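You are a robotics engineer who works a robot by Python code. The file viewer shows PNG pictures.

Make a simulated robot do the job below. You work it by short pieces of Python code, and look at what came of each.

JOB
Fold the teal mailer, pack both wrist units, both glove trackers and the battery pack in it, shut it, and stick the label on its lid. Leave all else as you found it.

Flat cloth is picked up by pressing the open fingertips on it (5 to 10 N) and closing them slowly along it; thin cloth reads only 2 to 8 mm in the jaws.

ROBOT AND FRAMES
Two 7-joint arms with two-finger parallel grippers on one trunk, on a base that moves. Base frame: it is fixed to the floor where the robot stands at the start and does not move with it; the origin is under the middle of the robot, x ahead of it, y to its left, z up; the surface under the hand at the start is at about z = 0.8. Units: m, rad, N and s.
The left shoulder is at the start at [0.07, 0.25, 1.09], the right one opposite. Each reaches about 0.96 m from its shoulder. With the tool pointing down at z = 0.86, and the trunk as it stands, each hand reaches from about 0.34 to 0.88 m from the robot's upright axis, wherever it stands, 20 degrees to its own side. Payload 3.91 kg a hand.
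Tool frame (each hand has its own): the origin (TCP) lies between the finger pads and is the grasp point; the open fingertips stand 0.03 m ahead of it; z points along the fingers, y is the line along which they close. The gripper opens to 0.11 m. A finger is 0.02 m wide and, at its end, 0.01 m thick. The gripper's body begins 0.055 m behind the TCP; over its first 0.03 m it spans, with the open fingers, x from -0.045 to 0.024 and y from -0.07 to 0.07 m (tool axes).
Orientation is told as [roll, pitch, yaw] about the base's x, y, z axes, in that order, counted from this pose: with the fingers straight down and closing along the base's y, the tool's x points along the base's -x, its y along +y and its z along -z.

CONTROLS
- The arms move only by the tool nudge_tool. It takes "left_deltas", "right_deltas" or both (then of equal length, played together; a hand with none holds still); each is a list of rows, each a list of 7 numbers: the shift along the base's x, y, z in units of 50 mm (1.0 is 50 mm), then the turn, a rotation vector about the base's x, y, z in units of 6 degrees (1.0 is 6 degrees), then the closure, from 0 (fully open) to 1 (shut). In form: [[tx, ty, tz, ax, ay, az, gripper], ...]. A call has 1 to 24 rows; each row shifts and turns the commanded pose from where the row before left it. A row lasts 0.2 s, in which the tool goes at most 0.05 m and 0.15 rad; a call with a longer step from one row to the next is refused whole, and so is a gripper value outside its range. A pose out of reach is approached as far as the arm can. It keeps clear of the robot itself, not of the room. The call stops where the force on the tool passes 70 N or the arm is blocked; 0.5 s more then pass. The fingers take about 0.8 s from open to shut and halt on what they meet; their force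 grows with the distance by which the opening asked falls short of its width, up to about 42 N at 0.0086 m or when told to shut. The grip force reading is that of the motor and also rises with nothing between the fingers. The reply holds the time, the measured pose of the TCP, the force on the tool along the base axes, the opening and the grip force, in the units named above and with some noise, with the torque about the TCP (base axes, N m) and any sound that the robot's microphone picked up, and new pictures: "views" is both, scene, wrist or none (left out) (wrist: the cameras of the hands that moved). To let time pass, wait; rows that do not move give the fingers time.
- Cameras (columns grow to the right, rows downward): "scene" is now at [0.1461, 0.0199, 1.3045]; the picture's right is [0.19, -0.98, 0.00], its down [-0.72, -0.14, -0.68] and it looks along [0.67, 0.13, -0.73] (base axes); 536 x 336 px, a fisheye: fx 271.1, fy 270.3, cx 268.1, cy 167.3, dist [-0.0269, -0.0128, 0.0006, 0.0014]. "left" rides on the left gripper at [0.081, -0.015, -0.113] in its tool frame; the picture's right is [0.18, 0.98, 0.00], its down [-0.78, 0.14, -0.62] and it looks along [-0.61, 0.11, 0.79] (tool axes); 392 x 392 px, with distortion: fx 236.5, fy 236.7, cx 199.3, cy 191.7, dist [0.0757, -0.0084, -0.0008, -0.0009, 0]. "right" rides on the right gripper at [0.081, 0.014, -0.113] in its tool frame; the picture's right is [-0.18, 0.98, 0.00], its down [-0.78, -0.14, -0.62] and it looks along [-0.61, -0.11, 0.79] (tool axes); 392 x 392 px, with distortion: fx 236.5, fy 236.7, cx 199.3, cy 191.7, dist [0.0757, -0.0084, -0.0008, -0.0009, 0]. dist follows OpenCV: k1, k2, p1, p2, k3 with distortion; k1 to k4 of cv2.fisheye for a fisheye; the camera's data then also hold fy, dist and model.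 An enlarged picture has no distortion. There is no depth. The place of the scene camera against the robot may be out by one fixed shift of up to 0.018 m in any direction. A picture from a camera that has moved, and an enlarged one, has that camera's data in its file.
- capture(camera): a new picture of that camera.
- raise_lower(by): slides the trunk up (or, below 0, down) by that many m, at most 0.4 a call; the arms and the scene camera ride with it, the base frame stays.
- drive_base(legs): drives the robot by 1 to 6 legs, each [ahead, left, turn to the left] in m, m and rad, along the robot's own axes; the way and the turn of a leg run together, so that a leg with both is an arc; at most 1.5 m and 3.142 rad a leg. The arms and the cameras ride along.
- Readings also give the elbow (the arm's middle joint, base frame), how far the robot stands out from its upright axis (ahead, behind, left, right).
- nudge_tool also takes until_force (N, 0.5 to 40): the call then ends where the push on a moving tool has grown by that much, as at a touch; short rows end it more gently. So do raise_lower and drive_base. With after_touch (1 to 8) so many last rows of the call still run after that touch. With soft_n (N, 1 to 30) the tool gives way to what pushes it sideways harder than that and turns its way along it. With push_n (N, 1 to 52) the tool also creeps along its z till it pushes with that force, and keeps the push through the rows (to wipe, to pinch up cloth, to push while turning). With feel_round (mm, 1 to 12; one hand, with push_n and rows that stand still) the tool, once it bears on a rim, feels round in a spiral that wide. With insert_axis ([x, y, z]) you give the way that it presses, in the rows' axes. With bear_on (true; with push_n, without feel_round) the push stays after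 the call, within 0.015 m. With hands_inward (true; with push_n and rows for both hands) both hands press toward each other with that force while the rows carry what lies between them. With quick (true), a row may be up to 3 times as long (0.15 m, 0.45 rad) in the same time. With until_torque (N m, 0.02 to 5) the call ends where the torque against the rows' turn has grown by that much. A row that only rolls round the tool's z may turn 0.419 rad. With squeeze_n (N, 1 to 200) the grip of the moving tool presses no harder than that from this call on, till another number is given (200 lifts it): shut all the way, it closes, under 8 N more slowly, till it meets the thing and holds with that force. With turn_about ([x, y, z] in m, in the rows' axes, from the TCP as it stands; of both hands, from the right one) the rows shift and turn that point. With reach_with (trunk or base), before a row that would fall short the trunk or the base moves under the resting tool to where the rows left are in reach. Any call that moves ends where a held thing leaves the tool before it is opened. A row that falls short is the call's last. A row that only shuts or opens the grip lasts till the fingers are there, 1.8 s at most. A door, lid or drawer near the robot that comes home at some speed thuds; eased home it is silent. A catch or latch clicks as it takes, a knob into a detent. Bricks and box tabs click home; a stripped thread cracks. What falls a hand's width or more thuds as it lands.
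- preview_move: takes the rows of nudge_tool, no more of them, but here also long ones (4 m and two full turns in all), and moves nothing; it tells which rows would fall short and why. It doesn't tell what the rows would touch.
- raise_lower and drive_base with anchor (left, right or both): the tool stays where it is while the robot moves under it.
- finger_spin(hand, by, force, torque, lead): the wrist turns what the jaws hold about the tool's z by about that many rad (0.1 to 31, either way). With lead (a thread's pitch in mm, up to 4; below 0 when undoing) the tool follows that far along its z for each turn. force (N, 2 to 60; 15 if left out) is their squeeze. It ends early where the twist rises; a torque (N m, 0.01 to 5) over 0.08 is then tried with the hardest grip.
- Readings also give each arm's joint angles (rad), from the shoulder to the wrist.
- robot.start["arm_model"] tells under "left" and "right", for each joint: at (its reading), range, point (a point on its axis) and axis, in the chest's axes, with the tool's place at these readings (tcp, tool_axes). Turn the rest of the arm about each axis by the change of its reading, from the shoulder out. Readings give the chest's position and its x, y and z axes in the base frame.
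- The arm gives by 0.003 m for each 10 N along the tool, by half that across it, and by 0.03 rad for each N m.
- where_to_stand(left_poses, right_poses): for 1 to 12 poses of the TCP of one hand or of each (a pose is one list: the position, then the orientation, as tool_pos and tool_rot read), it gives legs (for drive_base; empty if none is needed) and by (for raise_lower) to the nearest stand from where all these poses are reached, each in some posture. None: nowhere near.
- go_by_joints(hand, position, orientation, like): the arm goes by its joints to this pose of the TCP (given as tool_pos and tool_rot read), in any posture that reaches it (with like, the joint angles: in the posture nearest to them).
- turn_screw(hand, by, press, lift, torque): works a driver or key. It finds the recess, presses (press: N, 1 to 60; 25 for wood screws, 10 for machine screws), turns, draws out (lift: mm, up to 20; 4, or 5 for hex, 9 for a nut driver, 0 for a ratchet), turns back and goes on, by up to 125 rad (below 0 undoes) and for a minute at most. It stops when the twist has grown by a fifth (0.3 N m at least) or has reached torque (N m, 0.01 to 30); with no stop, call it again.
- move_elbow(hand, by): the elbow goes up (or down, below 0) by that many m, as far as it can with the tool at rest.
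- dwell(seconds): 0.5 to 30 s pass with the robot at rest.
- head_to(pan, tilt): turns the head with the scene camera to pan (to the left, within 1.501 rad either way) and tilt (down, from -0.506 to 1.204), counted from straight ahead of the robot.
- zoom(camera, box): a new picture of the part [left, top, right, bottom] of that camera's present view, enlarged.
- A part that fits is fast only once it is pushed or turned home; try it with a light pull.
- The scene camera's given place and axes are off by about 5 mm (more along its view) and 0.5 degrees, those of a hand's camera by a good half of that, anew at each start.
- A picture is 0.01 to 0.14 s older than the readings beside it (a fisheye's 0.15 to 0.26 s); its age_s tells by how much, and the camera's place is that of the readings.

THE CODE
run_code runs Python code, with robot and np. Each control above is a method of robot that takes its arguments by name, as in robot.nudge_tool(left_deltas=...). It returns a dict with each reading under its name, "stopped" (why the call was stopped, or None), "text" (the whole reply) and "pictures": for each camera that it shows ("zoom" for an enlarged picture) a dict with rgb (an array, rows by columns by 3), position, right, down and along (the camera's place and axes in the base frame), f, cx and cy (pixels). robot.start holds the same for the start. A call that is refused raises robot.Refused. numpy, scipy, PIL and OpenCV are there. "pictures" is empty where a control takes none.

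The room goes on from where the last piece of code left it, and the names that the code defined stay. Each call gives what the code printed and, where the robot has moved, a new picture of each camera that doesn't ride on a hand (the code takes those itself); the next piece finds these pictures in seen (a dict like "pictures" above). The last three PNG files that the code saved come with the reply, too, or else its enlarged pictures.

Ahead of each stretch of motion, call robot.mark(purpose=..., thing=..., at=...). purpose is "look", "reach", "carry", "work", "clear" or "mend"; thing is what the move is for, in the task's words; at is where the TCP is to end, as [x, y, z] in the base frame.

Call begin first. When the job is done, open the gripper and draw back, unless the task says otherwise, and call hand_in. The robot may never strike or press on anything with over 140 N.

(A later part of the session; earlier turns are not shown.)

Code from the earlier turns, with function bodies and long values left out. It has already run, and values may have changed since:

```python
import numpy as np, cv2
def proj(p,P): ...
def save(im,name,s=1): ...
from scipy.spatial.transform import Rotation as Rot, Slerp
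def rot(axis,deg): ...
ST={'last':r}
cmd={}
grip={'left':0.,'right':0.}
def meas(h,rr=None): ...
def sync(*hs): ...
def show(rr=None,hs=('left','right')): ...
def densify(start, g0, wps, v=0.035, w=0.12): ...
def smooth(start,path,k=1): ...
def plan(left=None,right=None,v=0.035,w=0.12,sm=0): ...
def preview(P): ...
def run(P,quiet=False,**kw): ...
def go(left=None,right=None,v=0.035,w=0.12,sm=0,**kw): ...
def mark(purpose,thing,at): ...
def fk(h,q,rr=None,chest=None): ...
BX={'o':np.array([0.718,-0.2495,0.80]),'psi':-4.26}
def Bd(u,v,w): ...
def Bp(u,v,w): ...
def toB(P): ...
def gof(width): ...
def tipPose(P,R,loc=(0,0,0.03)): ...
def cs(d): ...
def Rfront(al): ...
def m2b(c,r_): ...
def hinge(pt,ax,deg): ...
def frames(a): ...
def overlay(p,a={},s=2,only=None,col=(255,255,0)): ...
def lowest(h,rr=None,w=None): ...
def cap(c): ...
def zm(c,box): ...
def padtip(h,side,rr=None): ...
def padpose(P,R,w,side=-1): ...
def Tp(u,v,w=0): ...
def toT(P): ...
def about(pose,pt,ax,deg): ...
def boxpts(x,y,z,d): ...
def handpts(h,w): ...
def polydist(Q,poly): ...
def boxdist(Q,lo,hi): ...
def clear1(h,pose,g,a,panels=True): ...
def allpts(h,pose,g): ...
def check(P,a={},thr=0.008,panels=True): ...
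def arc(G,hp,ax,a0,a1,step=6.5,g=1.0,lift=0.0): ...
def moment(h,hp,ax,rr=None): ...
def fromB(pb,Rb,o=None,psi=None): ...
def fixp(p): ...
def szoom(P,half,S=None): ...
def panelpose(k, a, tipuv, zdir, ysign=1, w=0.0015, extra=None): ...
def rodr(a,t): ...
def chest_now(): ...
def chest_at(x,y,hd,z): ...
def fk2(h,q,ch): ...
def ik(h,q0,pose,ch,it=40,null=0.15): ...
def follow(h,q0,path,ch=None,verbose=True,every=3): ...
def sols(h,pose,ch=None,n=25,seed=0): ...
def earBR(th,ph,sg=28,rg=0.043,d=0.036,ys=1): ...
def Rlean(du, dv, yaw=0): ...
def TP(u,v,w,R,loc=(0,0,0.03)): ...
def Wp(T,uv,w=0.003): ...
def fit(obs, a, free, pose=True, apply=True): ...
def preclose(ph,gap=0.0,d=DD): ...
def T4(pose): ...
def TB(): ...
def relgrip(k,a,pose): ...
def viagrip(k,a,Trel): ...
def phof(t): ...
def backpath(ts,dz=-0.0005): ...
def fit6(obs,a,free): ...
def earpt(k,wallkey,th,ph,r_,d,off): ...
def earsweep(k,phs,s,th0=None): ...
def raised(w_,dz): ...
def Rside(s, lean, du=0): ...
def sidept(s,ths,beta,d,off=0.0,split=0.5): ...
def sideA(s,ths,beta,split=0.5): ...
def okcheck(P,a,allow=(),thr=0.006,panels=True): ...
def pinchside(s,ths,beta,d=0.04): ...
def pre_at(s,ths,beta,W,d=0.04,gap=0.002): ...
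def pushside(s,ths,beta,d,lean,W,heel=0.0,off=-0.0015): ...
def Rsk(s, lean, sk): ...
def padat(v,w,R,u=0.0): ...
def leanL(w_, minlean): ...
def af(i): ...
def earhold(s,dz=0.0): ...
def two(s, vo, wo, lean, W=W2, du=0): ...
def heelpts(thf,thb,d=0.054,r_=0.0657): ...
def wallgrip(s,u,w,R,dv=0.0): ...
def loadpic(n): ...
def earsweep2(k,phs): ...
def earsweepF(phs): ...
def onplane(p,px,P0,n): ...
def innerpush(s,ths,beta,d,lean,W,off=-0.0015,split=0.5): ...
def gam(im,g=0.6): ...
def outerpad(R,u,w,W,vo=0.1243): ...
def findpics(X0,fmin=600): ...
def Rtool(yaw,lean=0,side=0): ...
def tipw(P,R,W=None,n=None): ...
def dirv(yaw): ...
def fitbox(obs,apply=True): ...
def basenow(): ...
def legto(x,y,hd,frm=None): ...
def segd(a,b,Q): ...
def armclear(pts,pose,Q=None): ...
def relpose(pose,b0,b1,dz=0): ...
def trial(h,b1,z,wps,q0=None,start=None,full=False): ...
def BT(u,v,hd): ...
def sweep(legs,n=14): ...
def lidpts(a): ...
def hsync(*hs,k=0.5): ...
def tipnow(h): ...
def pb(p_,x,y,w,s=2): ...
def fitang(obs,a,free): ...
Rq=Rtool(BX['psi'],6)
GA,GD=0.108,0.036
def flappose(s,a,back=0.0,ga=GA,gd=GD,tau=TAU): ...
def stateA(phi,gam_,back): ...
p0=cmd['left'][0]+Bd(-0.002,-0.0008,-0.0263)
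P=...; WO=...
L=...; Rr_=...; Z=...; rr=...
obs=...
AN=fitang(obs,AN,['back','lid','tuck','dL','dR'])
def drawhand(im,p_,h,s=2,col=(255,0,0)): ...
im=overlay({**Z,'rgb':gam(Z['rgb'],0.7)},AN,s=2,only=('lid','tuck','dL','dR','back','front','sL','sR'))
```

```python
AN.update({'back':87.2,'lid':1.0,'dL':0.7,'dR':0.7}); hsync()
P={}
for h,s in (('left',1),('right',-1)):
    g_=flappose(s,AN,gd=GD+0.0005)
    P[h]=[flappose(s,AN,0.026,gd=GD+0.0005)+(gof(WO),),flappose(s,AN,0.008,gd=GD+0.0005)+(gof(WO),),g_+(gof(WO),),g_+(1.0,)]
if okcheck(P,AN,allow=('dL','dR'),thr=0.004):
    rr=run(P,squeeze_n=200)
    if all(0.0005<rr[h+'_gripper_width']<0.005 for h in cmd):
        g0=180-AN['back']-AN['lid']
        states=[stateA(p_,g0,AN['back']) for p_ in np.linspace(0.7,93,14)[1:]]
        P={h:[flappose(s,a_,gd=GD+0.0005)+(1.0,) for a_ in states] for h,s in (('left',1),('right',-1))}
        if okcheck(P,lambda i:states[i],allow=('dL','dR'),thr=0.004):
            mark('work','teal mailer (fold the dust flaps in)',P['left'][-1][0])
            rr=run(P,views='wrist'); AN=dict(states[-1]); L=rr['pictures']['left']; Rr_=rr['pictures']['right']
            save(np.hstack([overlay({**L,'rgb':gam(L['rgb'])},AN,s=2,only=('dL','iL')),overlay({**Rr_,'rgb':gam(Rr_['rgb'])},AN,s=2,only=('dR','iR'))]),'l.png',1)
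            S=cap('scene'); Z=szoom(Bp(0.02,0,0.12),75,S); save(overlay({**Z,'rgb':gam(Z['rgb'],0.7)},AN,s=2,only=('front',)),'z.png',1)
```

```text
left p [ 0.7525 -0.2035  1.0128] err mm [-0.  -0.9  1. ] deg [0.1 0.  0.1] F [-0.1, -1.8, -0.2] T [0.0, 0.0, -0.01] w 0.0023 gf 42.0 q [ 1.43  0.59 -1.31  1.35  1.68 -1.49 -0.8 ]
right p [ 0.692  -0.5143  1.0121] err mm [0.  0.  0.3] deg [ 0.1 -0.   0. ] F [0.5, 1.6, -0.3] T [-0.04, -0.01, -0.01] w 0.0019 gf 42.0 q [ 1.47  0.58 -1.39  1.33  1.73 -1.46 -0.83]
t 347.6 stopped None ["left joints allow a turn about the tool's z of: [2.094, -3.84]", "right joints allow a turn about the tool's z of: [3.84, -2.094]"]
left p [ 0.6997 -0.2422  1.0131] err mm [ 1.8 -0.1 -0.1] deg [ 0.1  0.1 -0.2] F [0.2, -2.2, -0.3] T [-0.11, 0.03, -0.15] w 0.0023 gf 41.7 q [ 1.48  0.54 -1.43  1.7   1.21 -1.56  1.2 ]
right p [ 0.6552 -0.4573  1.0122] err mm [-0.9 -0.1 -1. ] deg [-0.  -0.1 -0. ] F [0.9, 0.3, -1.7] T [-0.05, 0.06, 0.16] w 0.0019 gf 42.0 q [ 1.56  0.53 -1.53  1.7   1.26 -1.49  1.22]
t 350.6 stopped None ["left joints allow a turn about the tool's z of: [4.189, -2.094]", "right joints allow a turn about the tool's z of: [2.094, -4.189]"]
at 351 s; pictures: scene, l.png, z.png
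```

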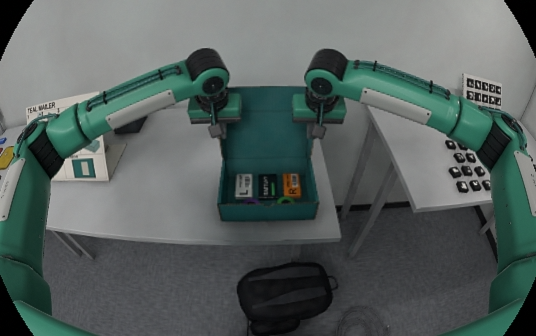

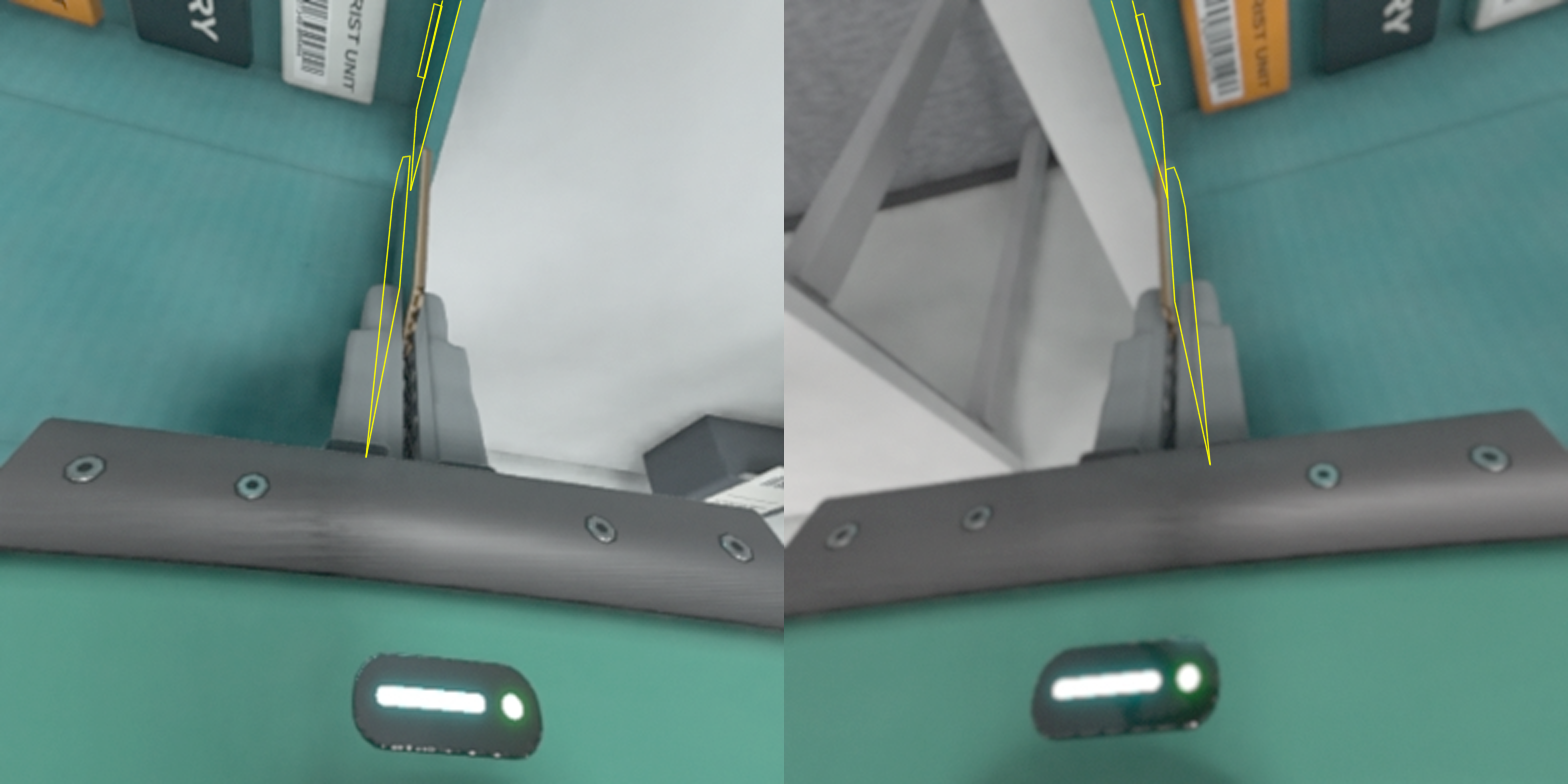

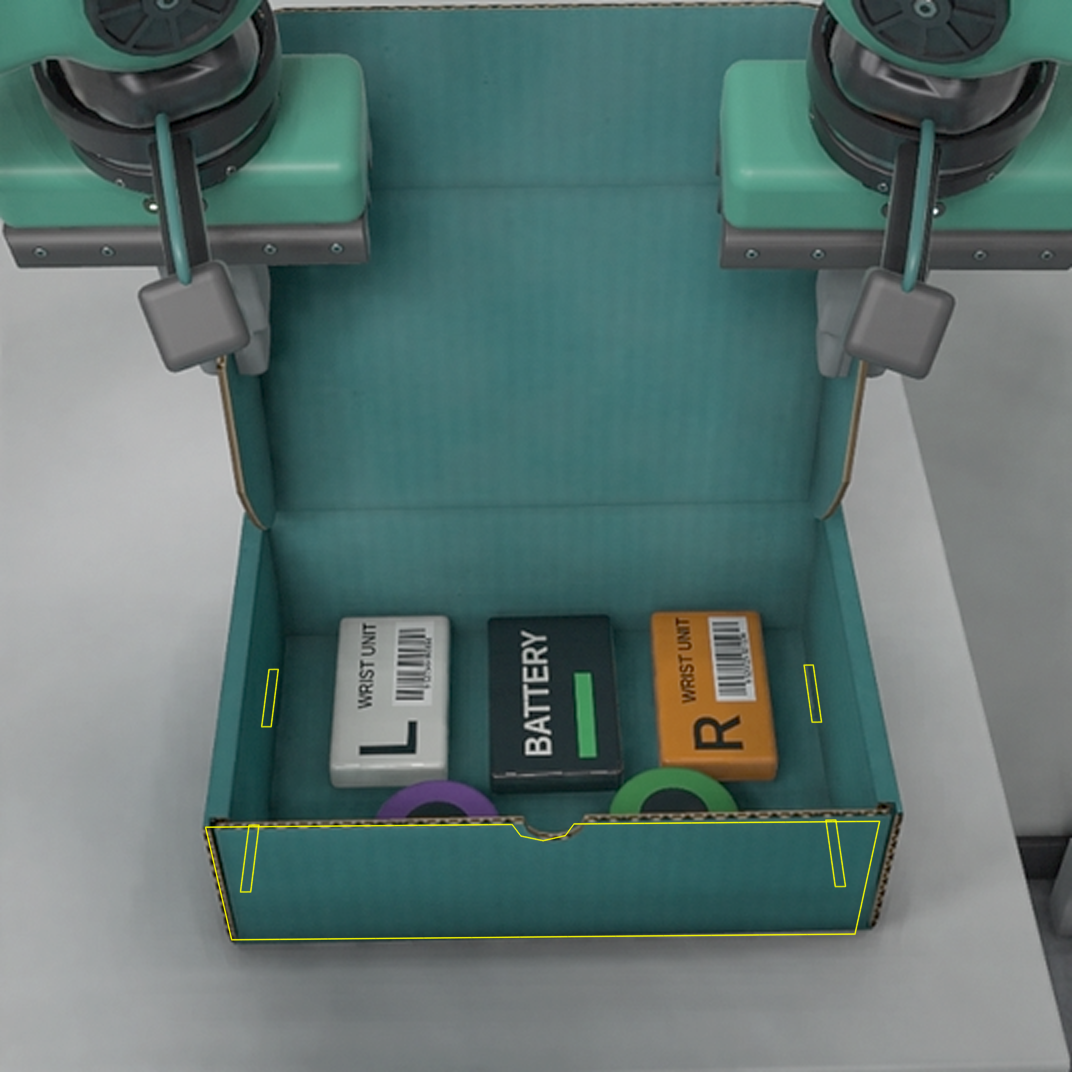

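```python
o_old=BX['o'].copy(); ps_old=BX['psi']
fitbox([(Z,(-.0798,.1235,.0757),(209,830),2),(Z,(-.0798,-.1227,.0757),(898,815),2),(Z,(-.0798,.1227,.002),(235,938),2),(Z,(-.0798,-.1227,.002),(875,926),2),(Z,(.0783,.1152,.003),(287,636),2),(Z,(.0783,-.1152,.003),(803,629),2)])
print('tips in box',np.round(toB(tipnow('left')),4),np.round(toB(tipnow('right')),4))
BX['o']=(BX['o']+o_old)/2; BX['psi']=(BX['psi']+ps_old)/2
g0=180-AN['back']-AN['lid']
gs=np.linspace(g0,32,12)[1:]
states=[stateA(95.5,g_,min(AN['back']+0.7*(i+1),89.5)) for i,g_ in enumerate(gs)]
P={h:[flappose(s,a_,gd=GD+0.0005)+(1.0,) for a_ in states] for h,s in (('left',1),('right',-1))}
check(P,lambda i:states[i],thr=0.012)
if okcheck(P,lambda i:states[i],allow=('dL','dR'),thr=0.004):
    mark('work','teal mailer (lower the lid with the dust flaps inside)',P['left'][-1][0])
    rr=run(P,views='wrist'); AN=dict(states[-1]); L=rr['pictures']['left']; Rr_=rr['pictures']['right']
    save(np.hstack([cv2.resize(gam(L['rgb']),None,fx=2,fy=2),cv2.resize(gam(Rr_['rgb']),None,fx=2,fy=2)]),'l.png',1)
    S=cap('scene'); Z=szoom(Bp(-0.02,0,0.12),85,S); save(overlay({**Z,'rgb':gam(Z['rgb'],0.7)},AN,s=2,only=('front','lid','tuck')),'z.png',1)
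```

```text
shift [ 0.86 -3.82  0.79] res [-0.7 -0.6  0.7 -0.   0.4  2.1 -0.9  1.4 -0.1 -1.3  0.8 -2.5]
{'o': array([ 0.63757012, -0.34569216,  0.8       ]), 'psi': -10.198906223318305}
tips in box [0.0521 0.1133 0.1846] [ 0.0465 -0.1074  0.1837]
check 11 rows
   ('left', 'f+', 'dL') ((0, -1), '..', (0, -1), '..', (10, -1))
   ('left', 'f-', 'dL') ((0, -1), '..', (0, -1), '..', (10, -1))
   ('left', 'body', 'tuck') ((0, 10), '..', (0, 10), '..', (10, 10))
   ('right', 'f+', 'dR') ((0, -1), '..', (0, -1), '..', (10, -1))
   ('right', 'f-', 'dR') ((0, -1), '..', (0, -1), '..', (10, -1))
   ('right', 'body', 'tuck') ((0, 10), '..', (0, 10), '..', (10, 10))
left p [ 0.5999 -0.2275  0.9108] err mm [ 1.7 -0.4  2.4] deg [-0.2 -0.1 -0.2] F [2.8, 0.5, 5.3] T [0.0, 0.08, -0.17] w 0.0023 gf 42.2 q [ 1.18  0.59 -1.88  2.14 -0.34 -1.67  1.92]
right p [ 0.5569 -0.4387  0.9092] err mm [-1.8 -0.2  0.8] deg [-0.2 -0.1 -0.4] F [0.0, -1.6, -2.1] T [-0.14, -0.35, -0.05] w 0.0019 gf 42.3 q [ 1.24  0.58 -1.96  2.14 -0.32 -1.66  1.98]
t 353.3 stopped None ["left joints allow a turn about the tool's z of: [5.585, -2.443]", "right joints allow a turn about the tool's z of: [2.443, -5.585]"]
at 353 s; pictures: scene, l.png, z.png
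```

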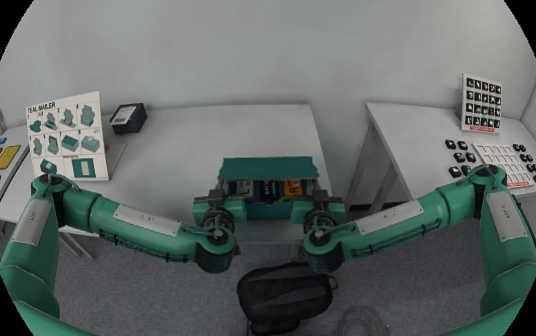

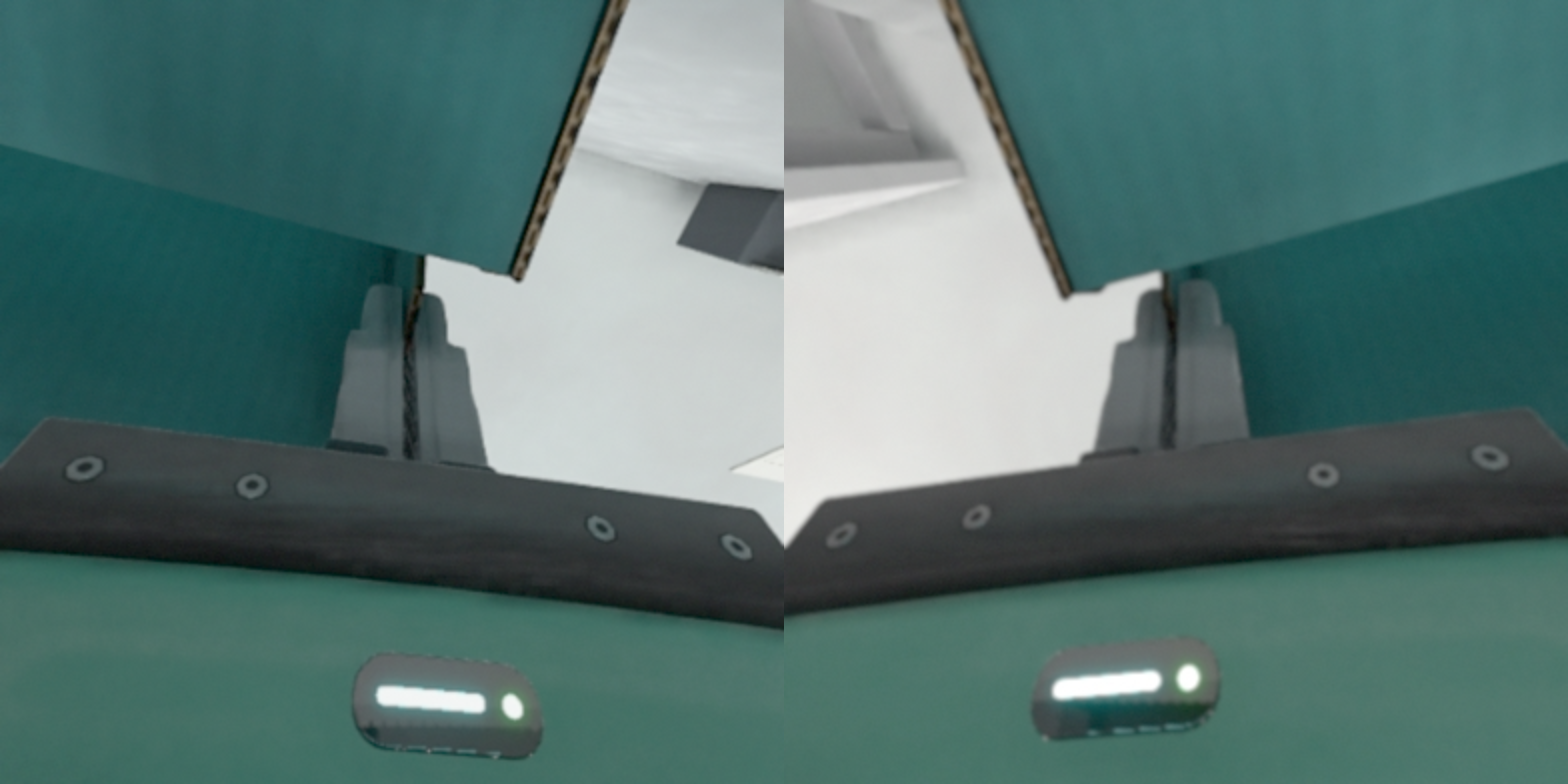

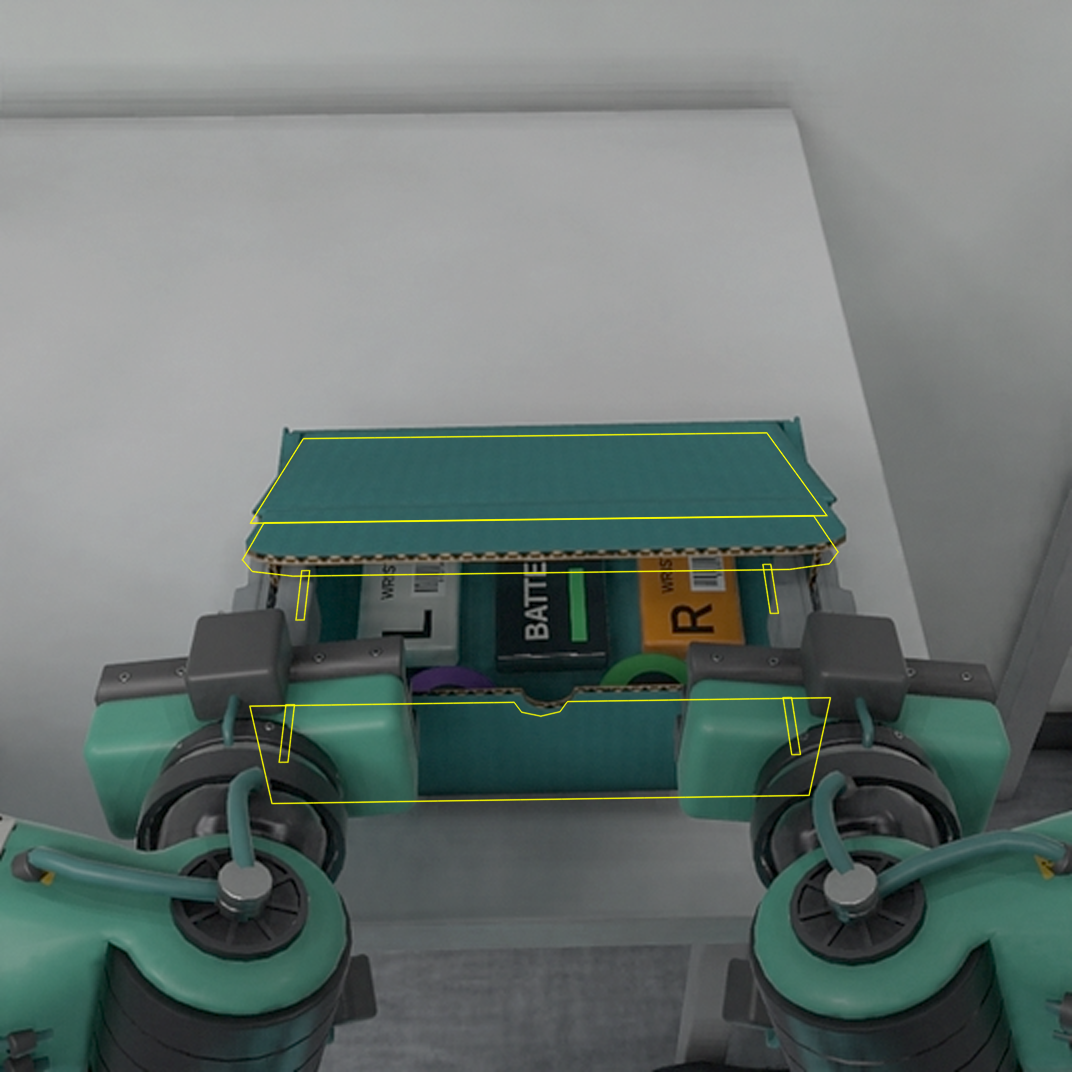

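```python
fitbox([(Z,(-.0798,.011,.0747),(521,693),2),(Z,(-.0798,-.011,.0747),(575,691),2),(Z,(-.0813,0.0,.001),(547,795),2),(Z,(.0798,.1235,.078),(286,431),2),(Z,(.0798,-.1227,.078),(798,419),2)])
AN=fitang([(Z,'lid',(0.3075,0.112,0.0015),(253,515),2),(Z,'lid',(0.3075,-0.112,0.0015),(836,500),2),(Z,'tuck',(0.376,0.086,0.0015),(300,561),2),(Z,'tuck',(0.376,-0.086,0.0015),(798,549),2)],AN,['lid','tuck'])
print('gamma',180-AN['back']-AN['lid'])
for h,s in (('left',1),('right',-1)):
    print(h,'tip on flap',np.round((np.linalg.inv(TB()@frames(AN)['dL' if s>0 else 'dR'])@np.r_[tipnow(h),1])[:3],4))
Zl=szoom(Bp(0.0,0.12,0.09),22,S); Zr=szoom(Bp(0.0,-0.12,0.09),22,S); save(np.hstack([gam(Zl['rgb']),gam(Zr['rgb'])]),'a.png',1)
TS=0.039; TV=0.088; TT=10
def tuckpose(a,back=0.0,ys=1,off=0.0):
    z=np.array([-np.sin(np.radians(TT)),np.cos(np.radians(TT))]); tip=np.array([0.3075+TS-0.003,-TV])-back*z
    return panelpose('tuck',a,tip,z,ysign=ys,w=0.0015-off)
for ys in (1,-1):
    pre=tuckpose(AN,0.045,ys); print('ys',ys,'x in box',np.round(rot([0,0,1],-BX['psi'])@pre[1][:,0],2),'turn',np.degrees(Rot.from_matrix(pre[1]@cmd['right'][1].T).magnitude()))
    p1=flappose(-1,AN,0.05); path=densify(cmd['right'],0.7,[p1+(0.7,),(p1[0]+Bd(-0.01,-0.07,0.01),p1[1],0.7),pre+(0.7,)])+[tuckpose({**AN,'tuck':t_},0,ys)+(1,) for t_ in np.linspace(0,93,12)]
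    o=follow('right',ST['last']['right_joint angles'],path,every=5)
```

```text
shift [ 4.44 -4.35  0.03] res [ 0.6  0.7  0.1  1.4  0.7  0.1  0.1 -2.8 -1.6  0. ]
{'o': array([ 0.64158383, -0.34813409,  0.8       ]), 'psi': -10.566498687437964}
{'lid': np.float64(58.8), 'tuck': np.float64(-1.1)} res [ 3.6 -2.  -1.3  1.7  1.8 -1.4 -0.3  1.3]
gamma 31.71992008786387
left tip on flap [ 0.2663  0.1473 -0.0017]
right tip on flap [ 0.2685 -0.1511  0.004 ]
ys 1 x in box [ 0.83 -0.17 -0.53] turn 108.42581952721771
0 [ 1.15  0.61 -1.88  2.19 -0.38 -1.67  1.89] err 0.000 elbow [ 0.31 -0.75  1.04] wrist [ 0.36 -0.4   0.95]
5 [ 0.92  0.91 -1.67  2.34 -0.59 -1.42  1.72] err 0.000 elbow [ 0.2  -0.82  1.03] wrist [ 0.31 -0.47  0.96]
10 [ 0.86  1.1  -1.59  2.25 -1.01 -0.81  1.7 ] err 0.000 elbow [ 0.14 -0.85  1.06] wrist [ 0.32 -0.55  0.94]
15 [ 0.99  1.17 -1.58  2.09 -1.99 -0.4   2.41] err 0.000 elbow [ 0.13 -0.87  1.09] wrist [ 0.38 -0.63  0.96]
20 [ 1.82  0.95 -2.43  1.9  -2.49 -0.75  2.76] err 0.000 elbow [ 0.23 -0.84  1.23] wrist [ 0.46 -0.67  1.  ]
25 [ 1.57  0.9  -2.23  1.87 -2.38 -0.72  1.99] err 0.000 elbow [ 0.25 -0.83  1.17] wrist [ 0.46 -0.62  0.95]
30 [ 1.42  0.85 -2.14  1.72 -2.44 -0.89  1.29] err 0.000 elbow [ 0.26 -0.82  1.13] wrist [ 0.48 -0.63  0.9 ]
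32 [ 1.39  0.81 -2.13  1.64 -2.48 -0.97  1.03] err 0.000 elbow [ 0.28 -0.81  1.12] wrist [ 0.5  -0.63  0.89]
ys -1 x in box [-0.83  0.17  0.53] turn 123.6648582762271
0 [ 1.15  0.61 -1.88  2.19 -0.38 -1.67  1.89] err 0.000 elbow [ 0.31 -0.75  1.04] wrist [ 0.36 -0.4   0.95]
5 [ 0.91  0.9  -1.6   2.37 -0.41 -1.45  1.79] err 0.000 elbow [ 0.2  -0.82  1.02] wrist [ 0.31 -0.47  0.98]
10 [ 0.88  1.06 -1.33  2.38  0.14 -0.97  1.9 ] err 0.000 elbow [ 0.15 -0.85  1.06] wrist [ 0.34 -0.53  1.04]
15 [ 0.97  1.17 -1.3   2.24  0.92 -0.48  1.68] err 0.000 elbow [ 0.13 -0.87  1.09] wrist [ 0.38 -0.6   1.06]
20 [ 0.83  1.13 -1.12  2.03  2.26 -0.49  0.73] err 0.000 elbow [ 0.13 -0.86  1.07] wrist [ 0.43 -0.65  1.03]
25 [ 0.48  0.82 -0.68  1.9   2.24 -0.75  0.69] err 0.000 elbow [ 0.14 -0.79  0.94] wrist [ 0.47 -0.63  0.99]
30 [ 0.23  0.54 -0.35  1.82  2.07 -0.99 -0.06] err 0.000 elbow [ 0.11 -0.7   0.85] wrist [ 0.47 -0.63  0.93]
35 [ 0.23  0.32 -0.18  1.64  2.02 -1.28 -0.86] err 0.000 elbow [ 0.14 -0.62  0.82] wrist [ 0.5  -0.63  0.89]
at 353 s; pictures: a.png
```

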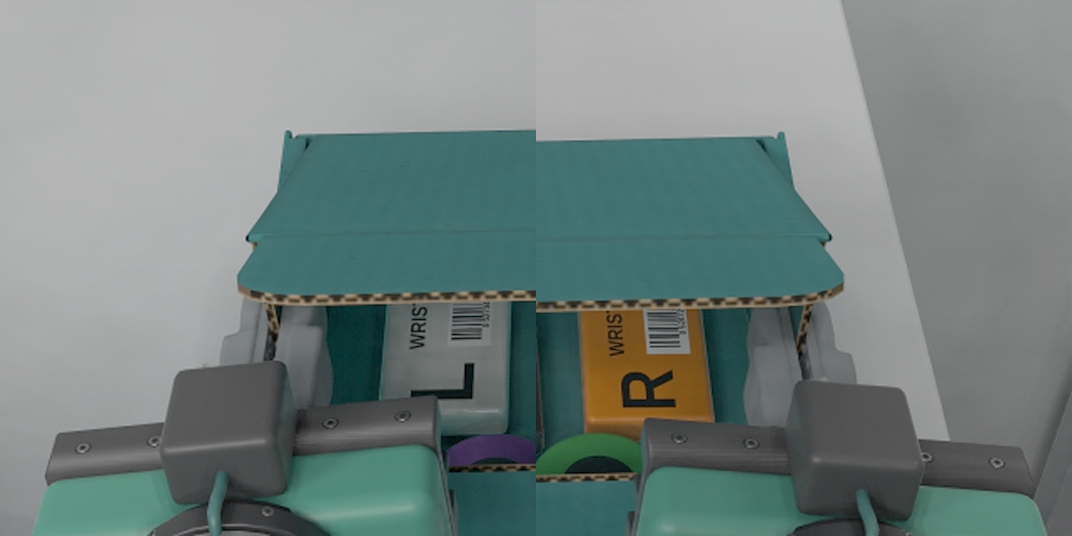

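```python
BX['o']=BX['o']+Bd(-0.002,0.0015,0); BX['psi']=-10.3; AN['tuck']=0.0
def backoff(h,d): return (cmd[h][0]-d*cmd[h][1][:,2],cmd[h][1])
def slerp(Ra,Rb_,t): return Rot.from_rotvec(Rot.from_matrix(Rb_@Ra.T).as_rotvec()*t).as_matrix()@Ra
pre=tuckpose(AN,0.04,-1); p1=backoff('right',0.045)
for dn in (0,15,25):
    Rm=slerp(p1[1],pre[1],0.55); Rm=rot(np.cross(Rm[:,2],[0,0,-1]),dn)@Rm
    rw=[(cmd['right'][0],None,gof(0.02),1),p1+(gof(0.022),),tipw(Bp(-0.095,-0.175,0.135),slerp(p1[1],Rm,0.2),0.03),tipw(Bp(-0.09,-0.17,0.165),Rm,0.036),pre+(gof(0.036),)]
    PR=densify(cmd['right'],grip['right'],rw,0.03,0.13); PR=PR[:2]+smooth(PR[1][:2],PR[2:],1)
    o=follow('right',ST['last']['right_joint angles'],PR,verbose=False); print(dn,len(PR),'q6',np.round(max(q[5] for q,e,p_ in o),2),'end',np.round(o[-1][0],2))
    if dn==15: P={'right':PR}
check(P,AN,thr=0.012); preview(P)
states=[{**AN,'tuck':t_} for t_ in np.linspace(0,92,13)]
Pf={'right':P['right']+[tuckpose(a_,0,-1)+(1.0,) for a_ in states]}
check({'right':[tuckpose(a_,0,-1)+(1.0,) for a_ in states]},lambda i:states[i],thr=0.015); preview(Pf)
```

```text
0 22 q6 -0.35 end [ 0.51  0.94 -0.71  1.9   2.38 -0.78  0.76]
15 23 q6 -0.61 end [ 0.49  0.92 -0.68  1.9   2.35 -0.8   0.78]
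25 23 q6 -0.72 end [ 0.48  0.92 -0.67  1.9   2.34 -0.8   0.79]
check 23 rows
   ('right', 'f+', 'dR') [(0, 11)]
   ('right', 'f-', 'dR') [(0, 6), (1, 7)]
preview 23 rows: every row is in reach
check 13 rows
   ('right', 'f+', 'tuck') ((0, -1), '..', (0, -1), '..', (12, -1))
   ('right', 'f-', 'tuck') ((0, -1), '..', (0, -1), '..', (12, -1))
   ('right', 'f-', 'dR') [(9, 12), (10, 8), (11, 4), (12, 1)]
   ('right', 'f+', 'dR') [(12, 14)]
preview 36 rows: every row is in reach
at 353 s; pictures: scene
```

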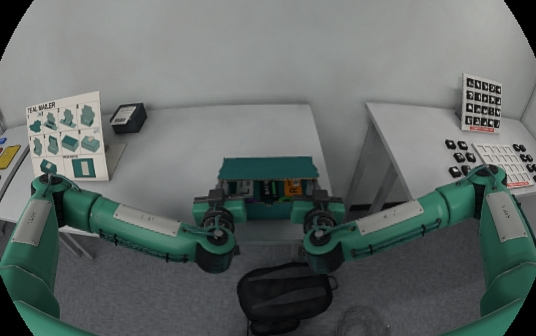

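```python
TV=0.092; TS=0.041
if okcheck(P,AN,thr=0.004,allow=('dR',)):
    mark('reach','teal mailer (front tuck flap)',tuckpose(AN,0,-1)[0])
    rr=run(P,views='wrist'); show(hs=('left',)); print(rr['right_elbow']); Rr_=rr['pictures']['right']
    AN['dR']=88.5
    save(drawhand(overlay({**Rr_,'rgb':gam(Rr_['rgb'])},AN,s=2,only=('lid','tuck','dR','front','sR')),Rr_,'right'),'r.png',1)
    S=cap('scene'); Z=szoom(Bp(-0.02,-0.03,0.12),85,S); save(overlay({**Z,'rgb':gam(Z['rgb'],0.7)},AN,s=2,only=('front','lid','tuck')),'z.png',1)
```

```text
right p [ 0.5201 -0.4847  0.9821] err mm [-2.1 -0.3  0.4] deg [ 0.1  0.1 -0.3] F [0.7, 0.7, 0.1] T [-0.01, 0.02, -0.03] w 0.0363 gf 0.1 q [ 0.82  1.07 -1.15  1.91  2.75 -0.65  0.46]
t 359.2 stopped None ["right joints allow a turn about the tool's z of: [2.618, -4.014]"]
left p [ 0.5985 -0.2287  0.9102] err mm [ 0.3 -1.6  1.8] deg [-0.1 -0.6 -0.1] F [-1.2, 0.1, 3.7] T [0.02, -0.33, -0.02] w 0.0023 gf 42.1 q [ 1.18  0.59 -1.89  2.13 -0.35 -1.67  1.93]
t 359.2 stopped None ["right joints allow a turn about the tool's z of: [2.618, -4.014]"]
[0.1408, -0.8499, 1.0522]
at 359 s; pictures: scene, r.png, z.png
```

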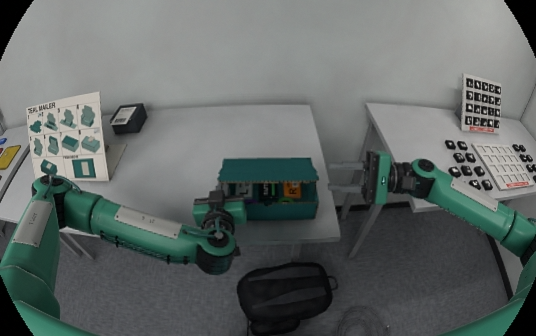

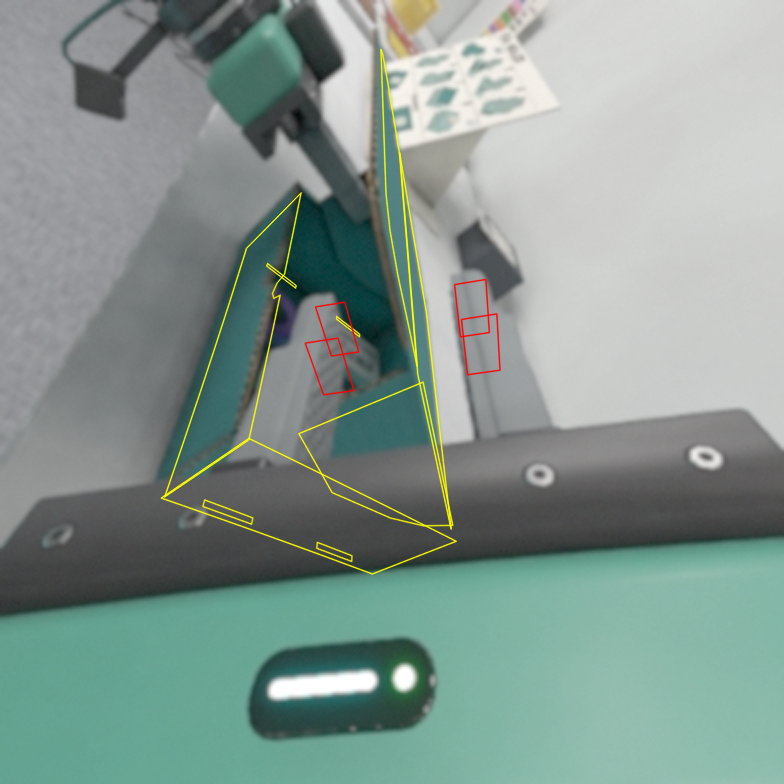

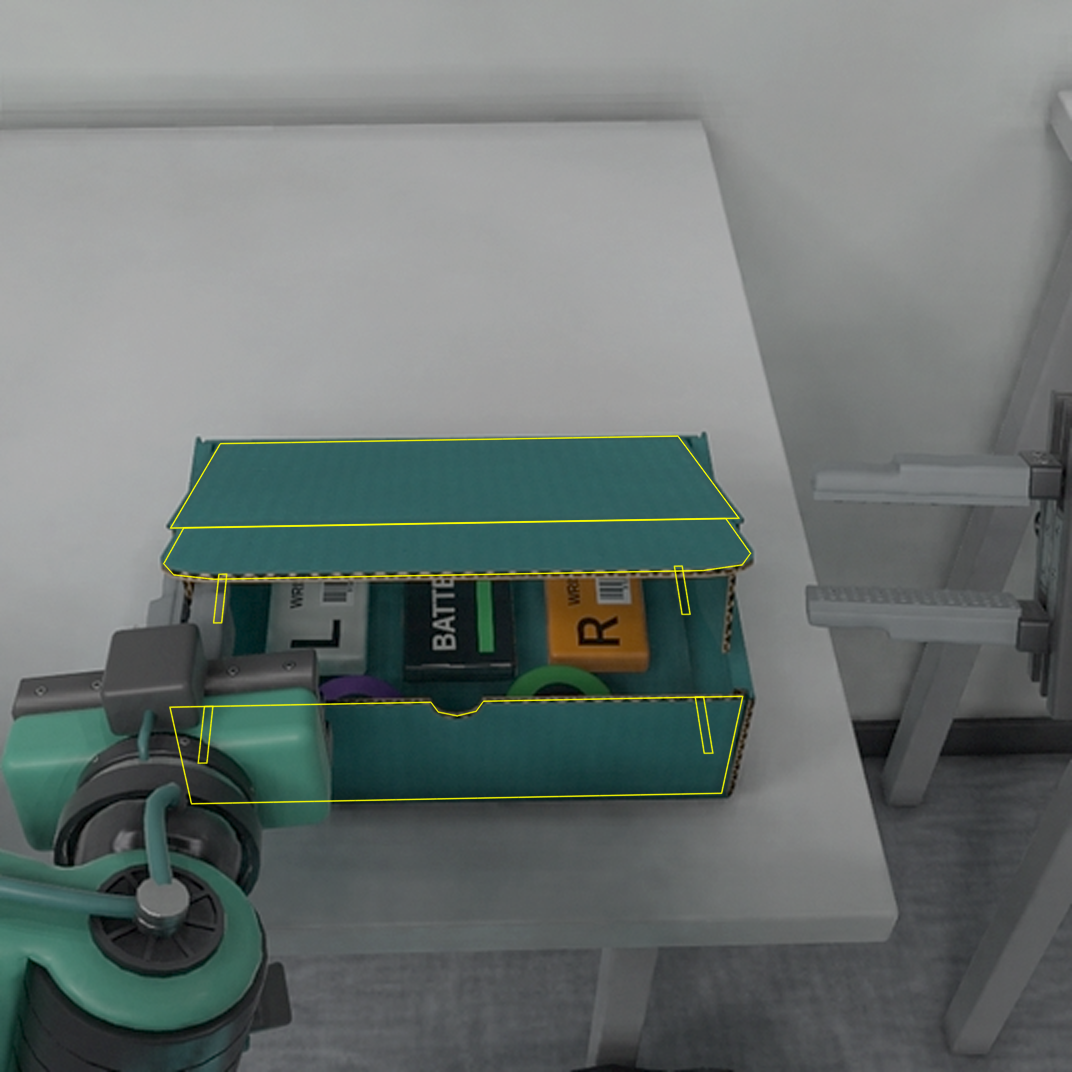

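```python
hsync('right')
def corner(a,s1=0.048,s2=0.048,v=0.0,back=0.0,dW=0.0):
    F=frames(a); A_=Wp(F['lid'],(0.3075-s1,v),0.0); B_=Wp(F['tuck'],(0.3075+s2,v),0.0)
    y=A_-B_; W=np.linalg.norm(y); y/=W; x=Bd(0,1,0); z=np.cross(x,y); R_=np.c_[x,y,z]
    return (tipPose((A_+B_)/2-back*z,R_),R_,gof(W+dW))
def lidA(g_,al): return {**AN,'lid':180-g_-AN['back'],'tuck':al,'dL':88.5,'dR':88.5}
GAM=180-AN['back']-AN['lid']
P={'right':[tuckpose(AN,0.02,-1,0.0)+(gof(0.036),),tuckpose(AN,0,-1)+(gof(0.036),),tuckpose(AN,0,-1)+(1.0,)]}
if okcheck(P,AN,allow=('tuck',),thr=0.004):
    rr=run(P,squeeze_n=200); show(hs=('left',))
    if 0.0005<rr['right_gripper_width']<0.005:
        hsync('left'); AF=90
        p1=backoff('left',0.045); c0=corner(lidA(GAM,AF),back=0.05,dW=0.018)
        lw=[(cmd['left'][0],None,gof(0.02),1),p1+(gof(0.022),),tipw(Bp(-0.095,0.178,0.14),slerp(p1[1],c0[1],0.15),0.03),tipw(Bp(-0.08,0.16,0.215),slerp(p1[1],c0[1],0.5),0.05),tipw(Bp(-0.05,0.06,0.215),slerp(p1[1],c0[1],0.9),0.075),c0]
        PL=densify(cmd['left'],grip['left'],lw,0.035,0.135); PL=PL[:2]+smooth(PL[1][:2],PL[2:],1); n=len(PL)
        als=np.r_[np.zeros(5),np.linspace(0,AF,14)[1:],np.full(max(0,n-18),AF)][:max(n,18)]
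        PL=PL+[PL[-1]]*(len(als)-n)
        states=[lidA(GAM,t_) for t_ in als]
        P={'left':PL,'right':[tuckpose(a_,0,-1)+(1.0,) for a_ in states]}; print(n,len(als))
        o=follow('left',ST['last']['left_joint angles'],PL,every=4)
        check(P,lambda i:states[i],thr=0.015); print(okcheck(P,lambda i:states[i],allow=('tuck','dL'),thr=0.003))
```

```text
right p [ 0.5307 -0.4494  0.9785] err mm [-2.   0.9 -0.6] deg [0.2 0.1 0.3] F [2.4, 2.8, 1.2] T [0.01, 0.12, 0.01] w 0.0016 gf 41.8 q [ 0.78  0.98 -1.09  1.91  2.6  -0.61  0.59]
t 361.1 stopped None ["right joints allow a turn about the tool's z of: [2.618, -4.014]"]
left p [ 0.5986 -0.2288  0.9105] err mm [ 0.4 -1.7  2.1] deg [-0.1 -0.5 -0.1] F [-0.8, 0.3, 6.1] T [0.04, -0.26, 0.0] w 0.0023 gf 41.9 q [ 1.18  0.58 -1.89  2.13 -0.35 -1.67  1.93]
t 361.1 stopped None ["right joints allow a turn about the tool's z of: [2.618, -4.014]"]
21 21
0 [ 1.11  0.6  -1.82  2.13 -0.38 -1.64  1.88] err 0.000 elbow [0.5  0.15 1.04] wrist [ 0.41 -0.2   0.95]
4 [ 0.97  0.83 -1.66  2.38 -0.37 -1.53  1.58] err 0.000 elbow [0.44 0.24 1.03] wrist [ 0.38 -0.13  1.  ]
8 [ 1.17  0.99 -1.53  2.48  0.18 -1.3   1.12] err 0.000 elbow [0.43 0.28 1.1 ] wrist [ 0.41 -0.09  1.09]
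12 [ 1.44  0.92 -1.48  2.36  0.82 -1.3   0.6 ] err 0.000 elbow [0.47 0.25 1.16] wrist [ 0.46 -0.12  1.18]
16 [ 1.61  0.63 -1.54  2.07  1.24 -1.42  0.15] err 0.000 elbow [0.53 0.15 1.2 ] wrist [ 0.52 -0.22  1.22]
20 [ 1.64  0.34 -1.66  1.82  1.38 -1.48 -0.06] err 0.000 elbow [0.55 0.04 1.22] wrist [ 0.54 -0.33  1.19]
check 21 rows
   ('left', 'f+', 'dL') [(0, 3), (1, 4)]
   ('left', 'f+', 'sL') [(0, 14)]
   ('left', 'f+', 'tL') [(0, 14)]
   ('left', 'f+', 'iL') [(0, 15)]
   ('left', 'f-', 'dL') [(0, 11), (1, 13)]
   ('left', 'body', 'tuck') [(0, 12)]
   ('right', 'f+', 'tuck') ((0, -1), '..', (0, -1), '..', (20, -1))
   ('right', 'f-', 'tuck') ((0, -1), '..', (0, -1), '..', (20, -1))
   ('right', 'f-', 'dR') ((14, 13), '..', (17, 2), '..', (20, 2))
  BAD ('right', 'f-', 'dR') [(17, 2), (18, 2), (19, 2), (20, 2)]
False
at 361 s; pictures: scene
```

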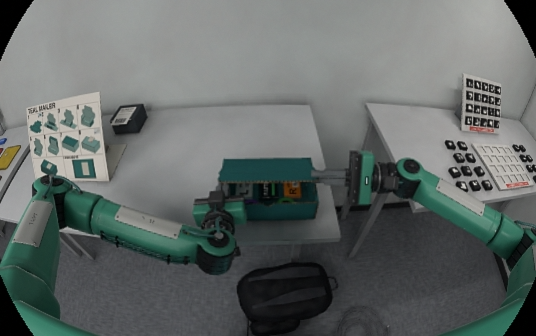

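```python
AF=86
c0=corner(lidA(GAM,AF),back=0.05,dW=0.018)
lw=[(cmd['left'][0],None,gof(0.02),1),p1+(gof(0.022),),tipw(Bp(-0.085,0.18,0.14),slerp(p1[1],c0[1],0.15),0.03),tipw(Bp(-0.06,0.165,0.215),slerp(p1[1],c0[1],0.5),0.05),tipw(Bp(-0.045,0.06,0.215),slerp(p1[1],c0[1],0.9),0.075),c0]
PL=densify(cmd['left'],grip['left'],lw,0.035,0.135); PL=PL[:2]+smooth(PL[1][:2],PL[2:],1); n=len(PL)
als=np.r_[np.zeros(5),np.linspace(0,AF,14)[1:],np.full(max(0,n-18),AF)][:max(n,18)]
PL=PL+[PL[-1]]*(len(als)-n)
states=[lidA(GAM,t_) for t_ in als]
P={'left':PL,'right':[tuckpose(a_,0,-1)+(1.0,) for a_ in states]}
if okcheck(P,lambda i:states[i],allow=('tuck','dL'),thr=0.003):
    mark('work','teal mailer (fold the front tuck flap)',P['right'][-1][0])
    rr=run(P,views='wrist'); AN=dict(states[-1]); L=rr['pictures']['left']; Rr_=rr['pictures']['right']
    save(np.hstack([drawhand(overlay({**L,'rgb':gam(L['rgb'])},AN,s=2,only=('lid','tuck','front','sL')),L,'left'),drawhand(overlay({**Rr_,'rgb':gam(Rr_['rgb'])},AN,s=2,only=('tuck','dR','front','sR')),Rr_,'right')]),'l.png',1)
    S=cap('scene'); Z=szoom(Bp(-0.02,0,0.10),70,S); save(overlay({**Z,'rgb':gam(Z['rgb'],0.7)},AN,s=2,only=('front','lid','tuck')),'z.png',1)
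```

```text
left p [ 0.5818 -0.3353  1.0032] err mm [ 0.5  0.3 -0.6] deg [0.3 0.1 0. ] F [1.1, 0.1, 0.7] T [0.01, 0.0, -0.02] w 0.0898 gf 0.1 q [ 1.94  0.26 -2.    1.79  1.66 -1.17 -0.07]
right p [ 0.5447 -0.4517  0.9211] err mm [ 0.7  0.7 -0.2] deg [-0.2  0.2 -0.2] F [-0.3, 0.0, 0.7] T [-0.22, 0.24, 0.1] w 0.0016 gf 42.2 q [ 0.31  0.6  -0.5   1.69  2.34 -1.   -0.91]
t 367.0 stopped None ["left joints allow a turn about the tool's z of: [2.793, -3.316]", "right joints allow a turn about the tool's z of: [4.189, -2.269]"]
at 367 s; pictures: scene, l.png, z.png
```

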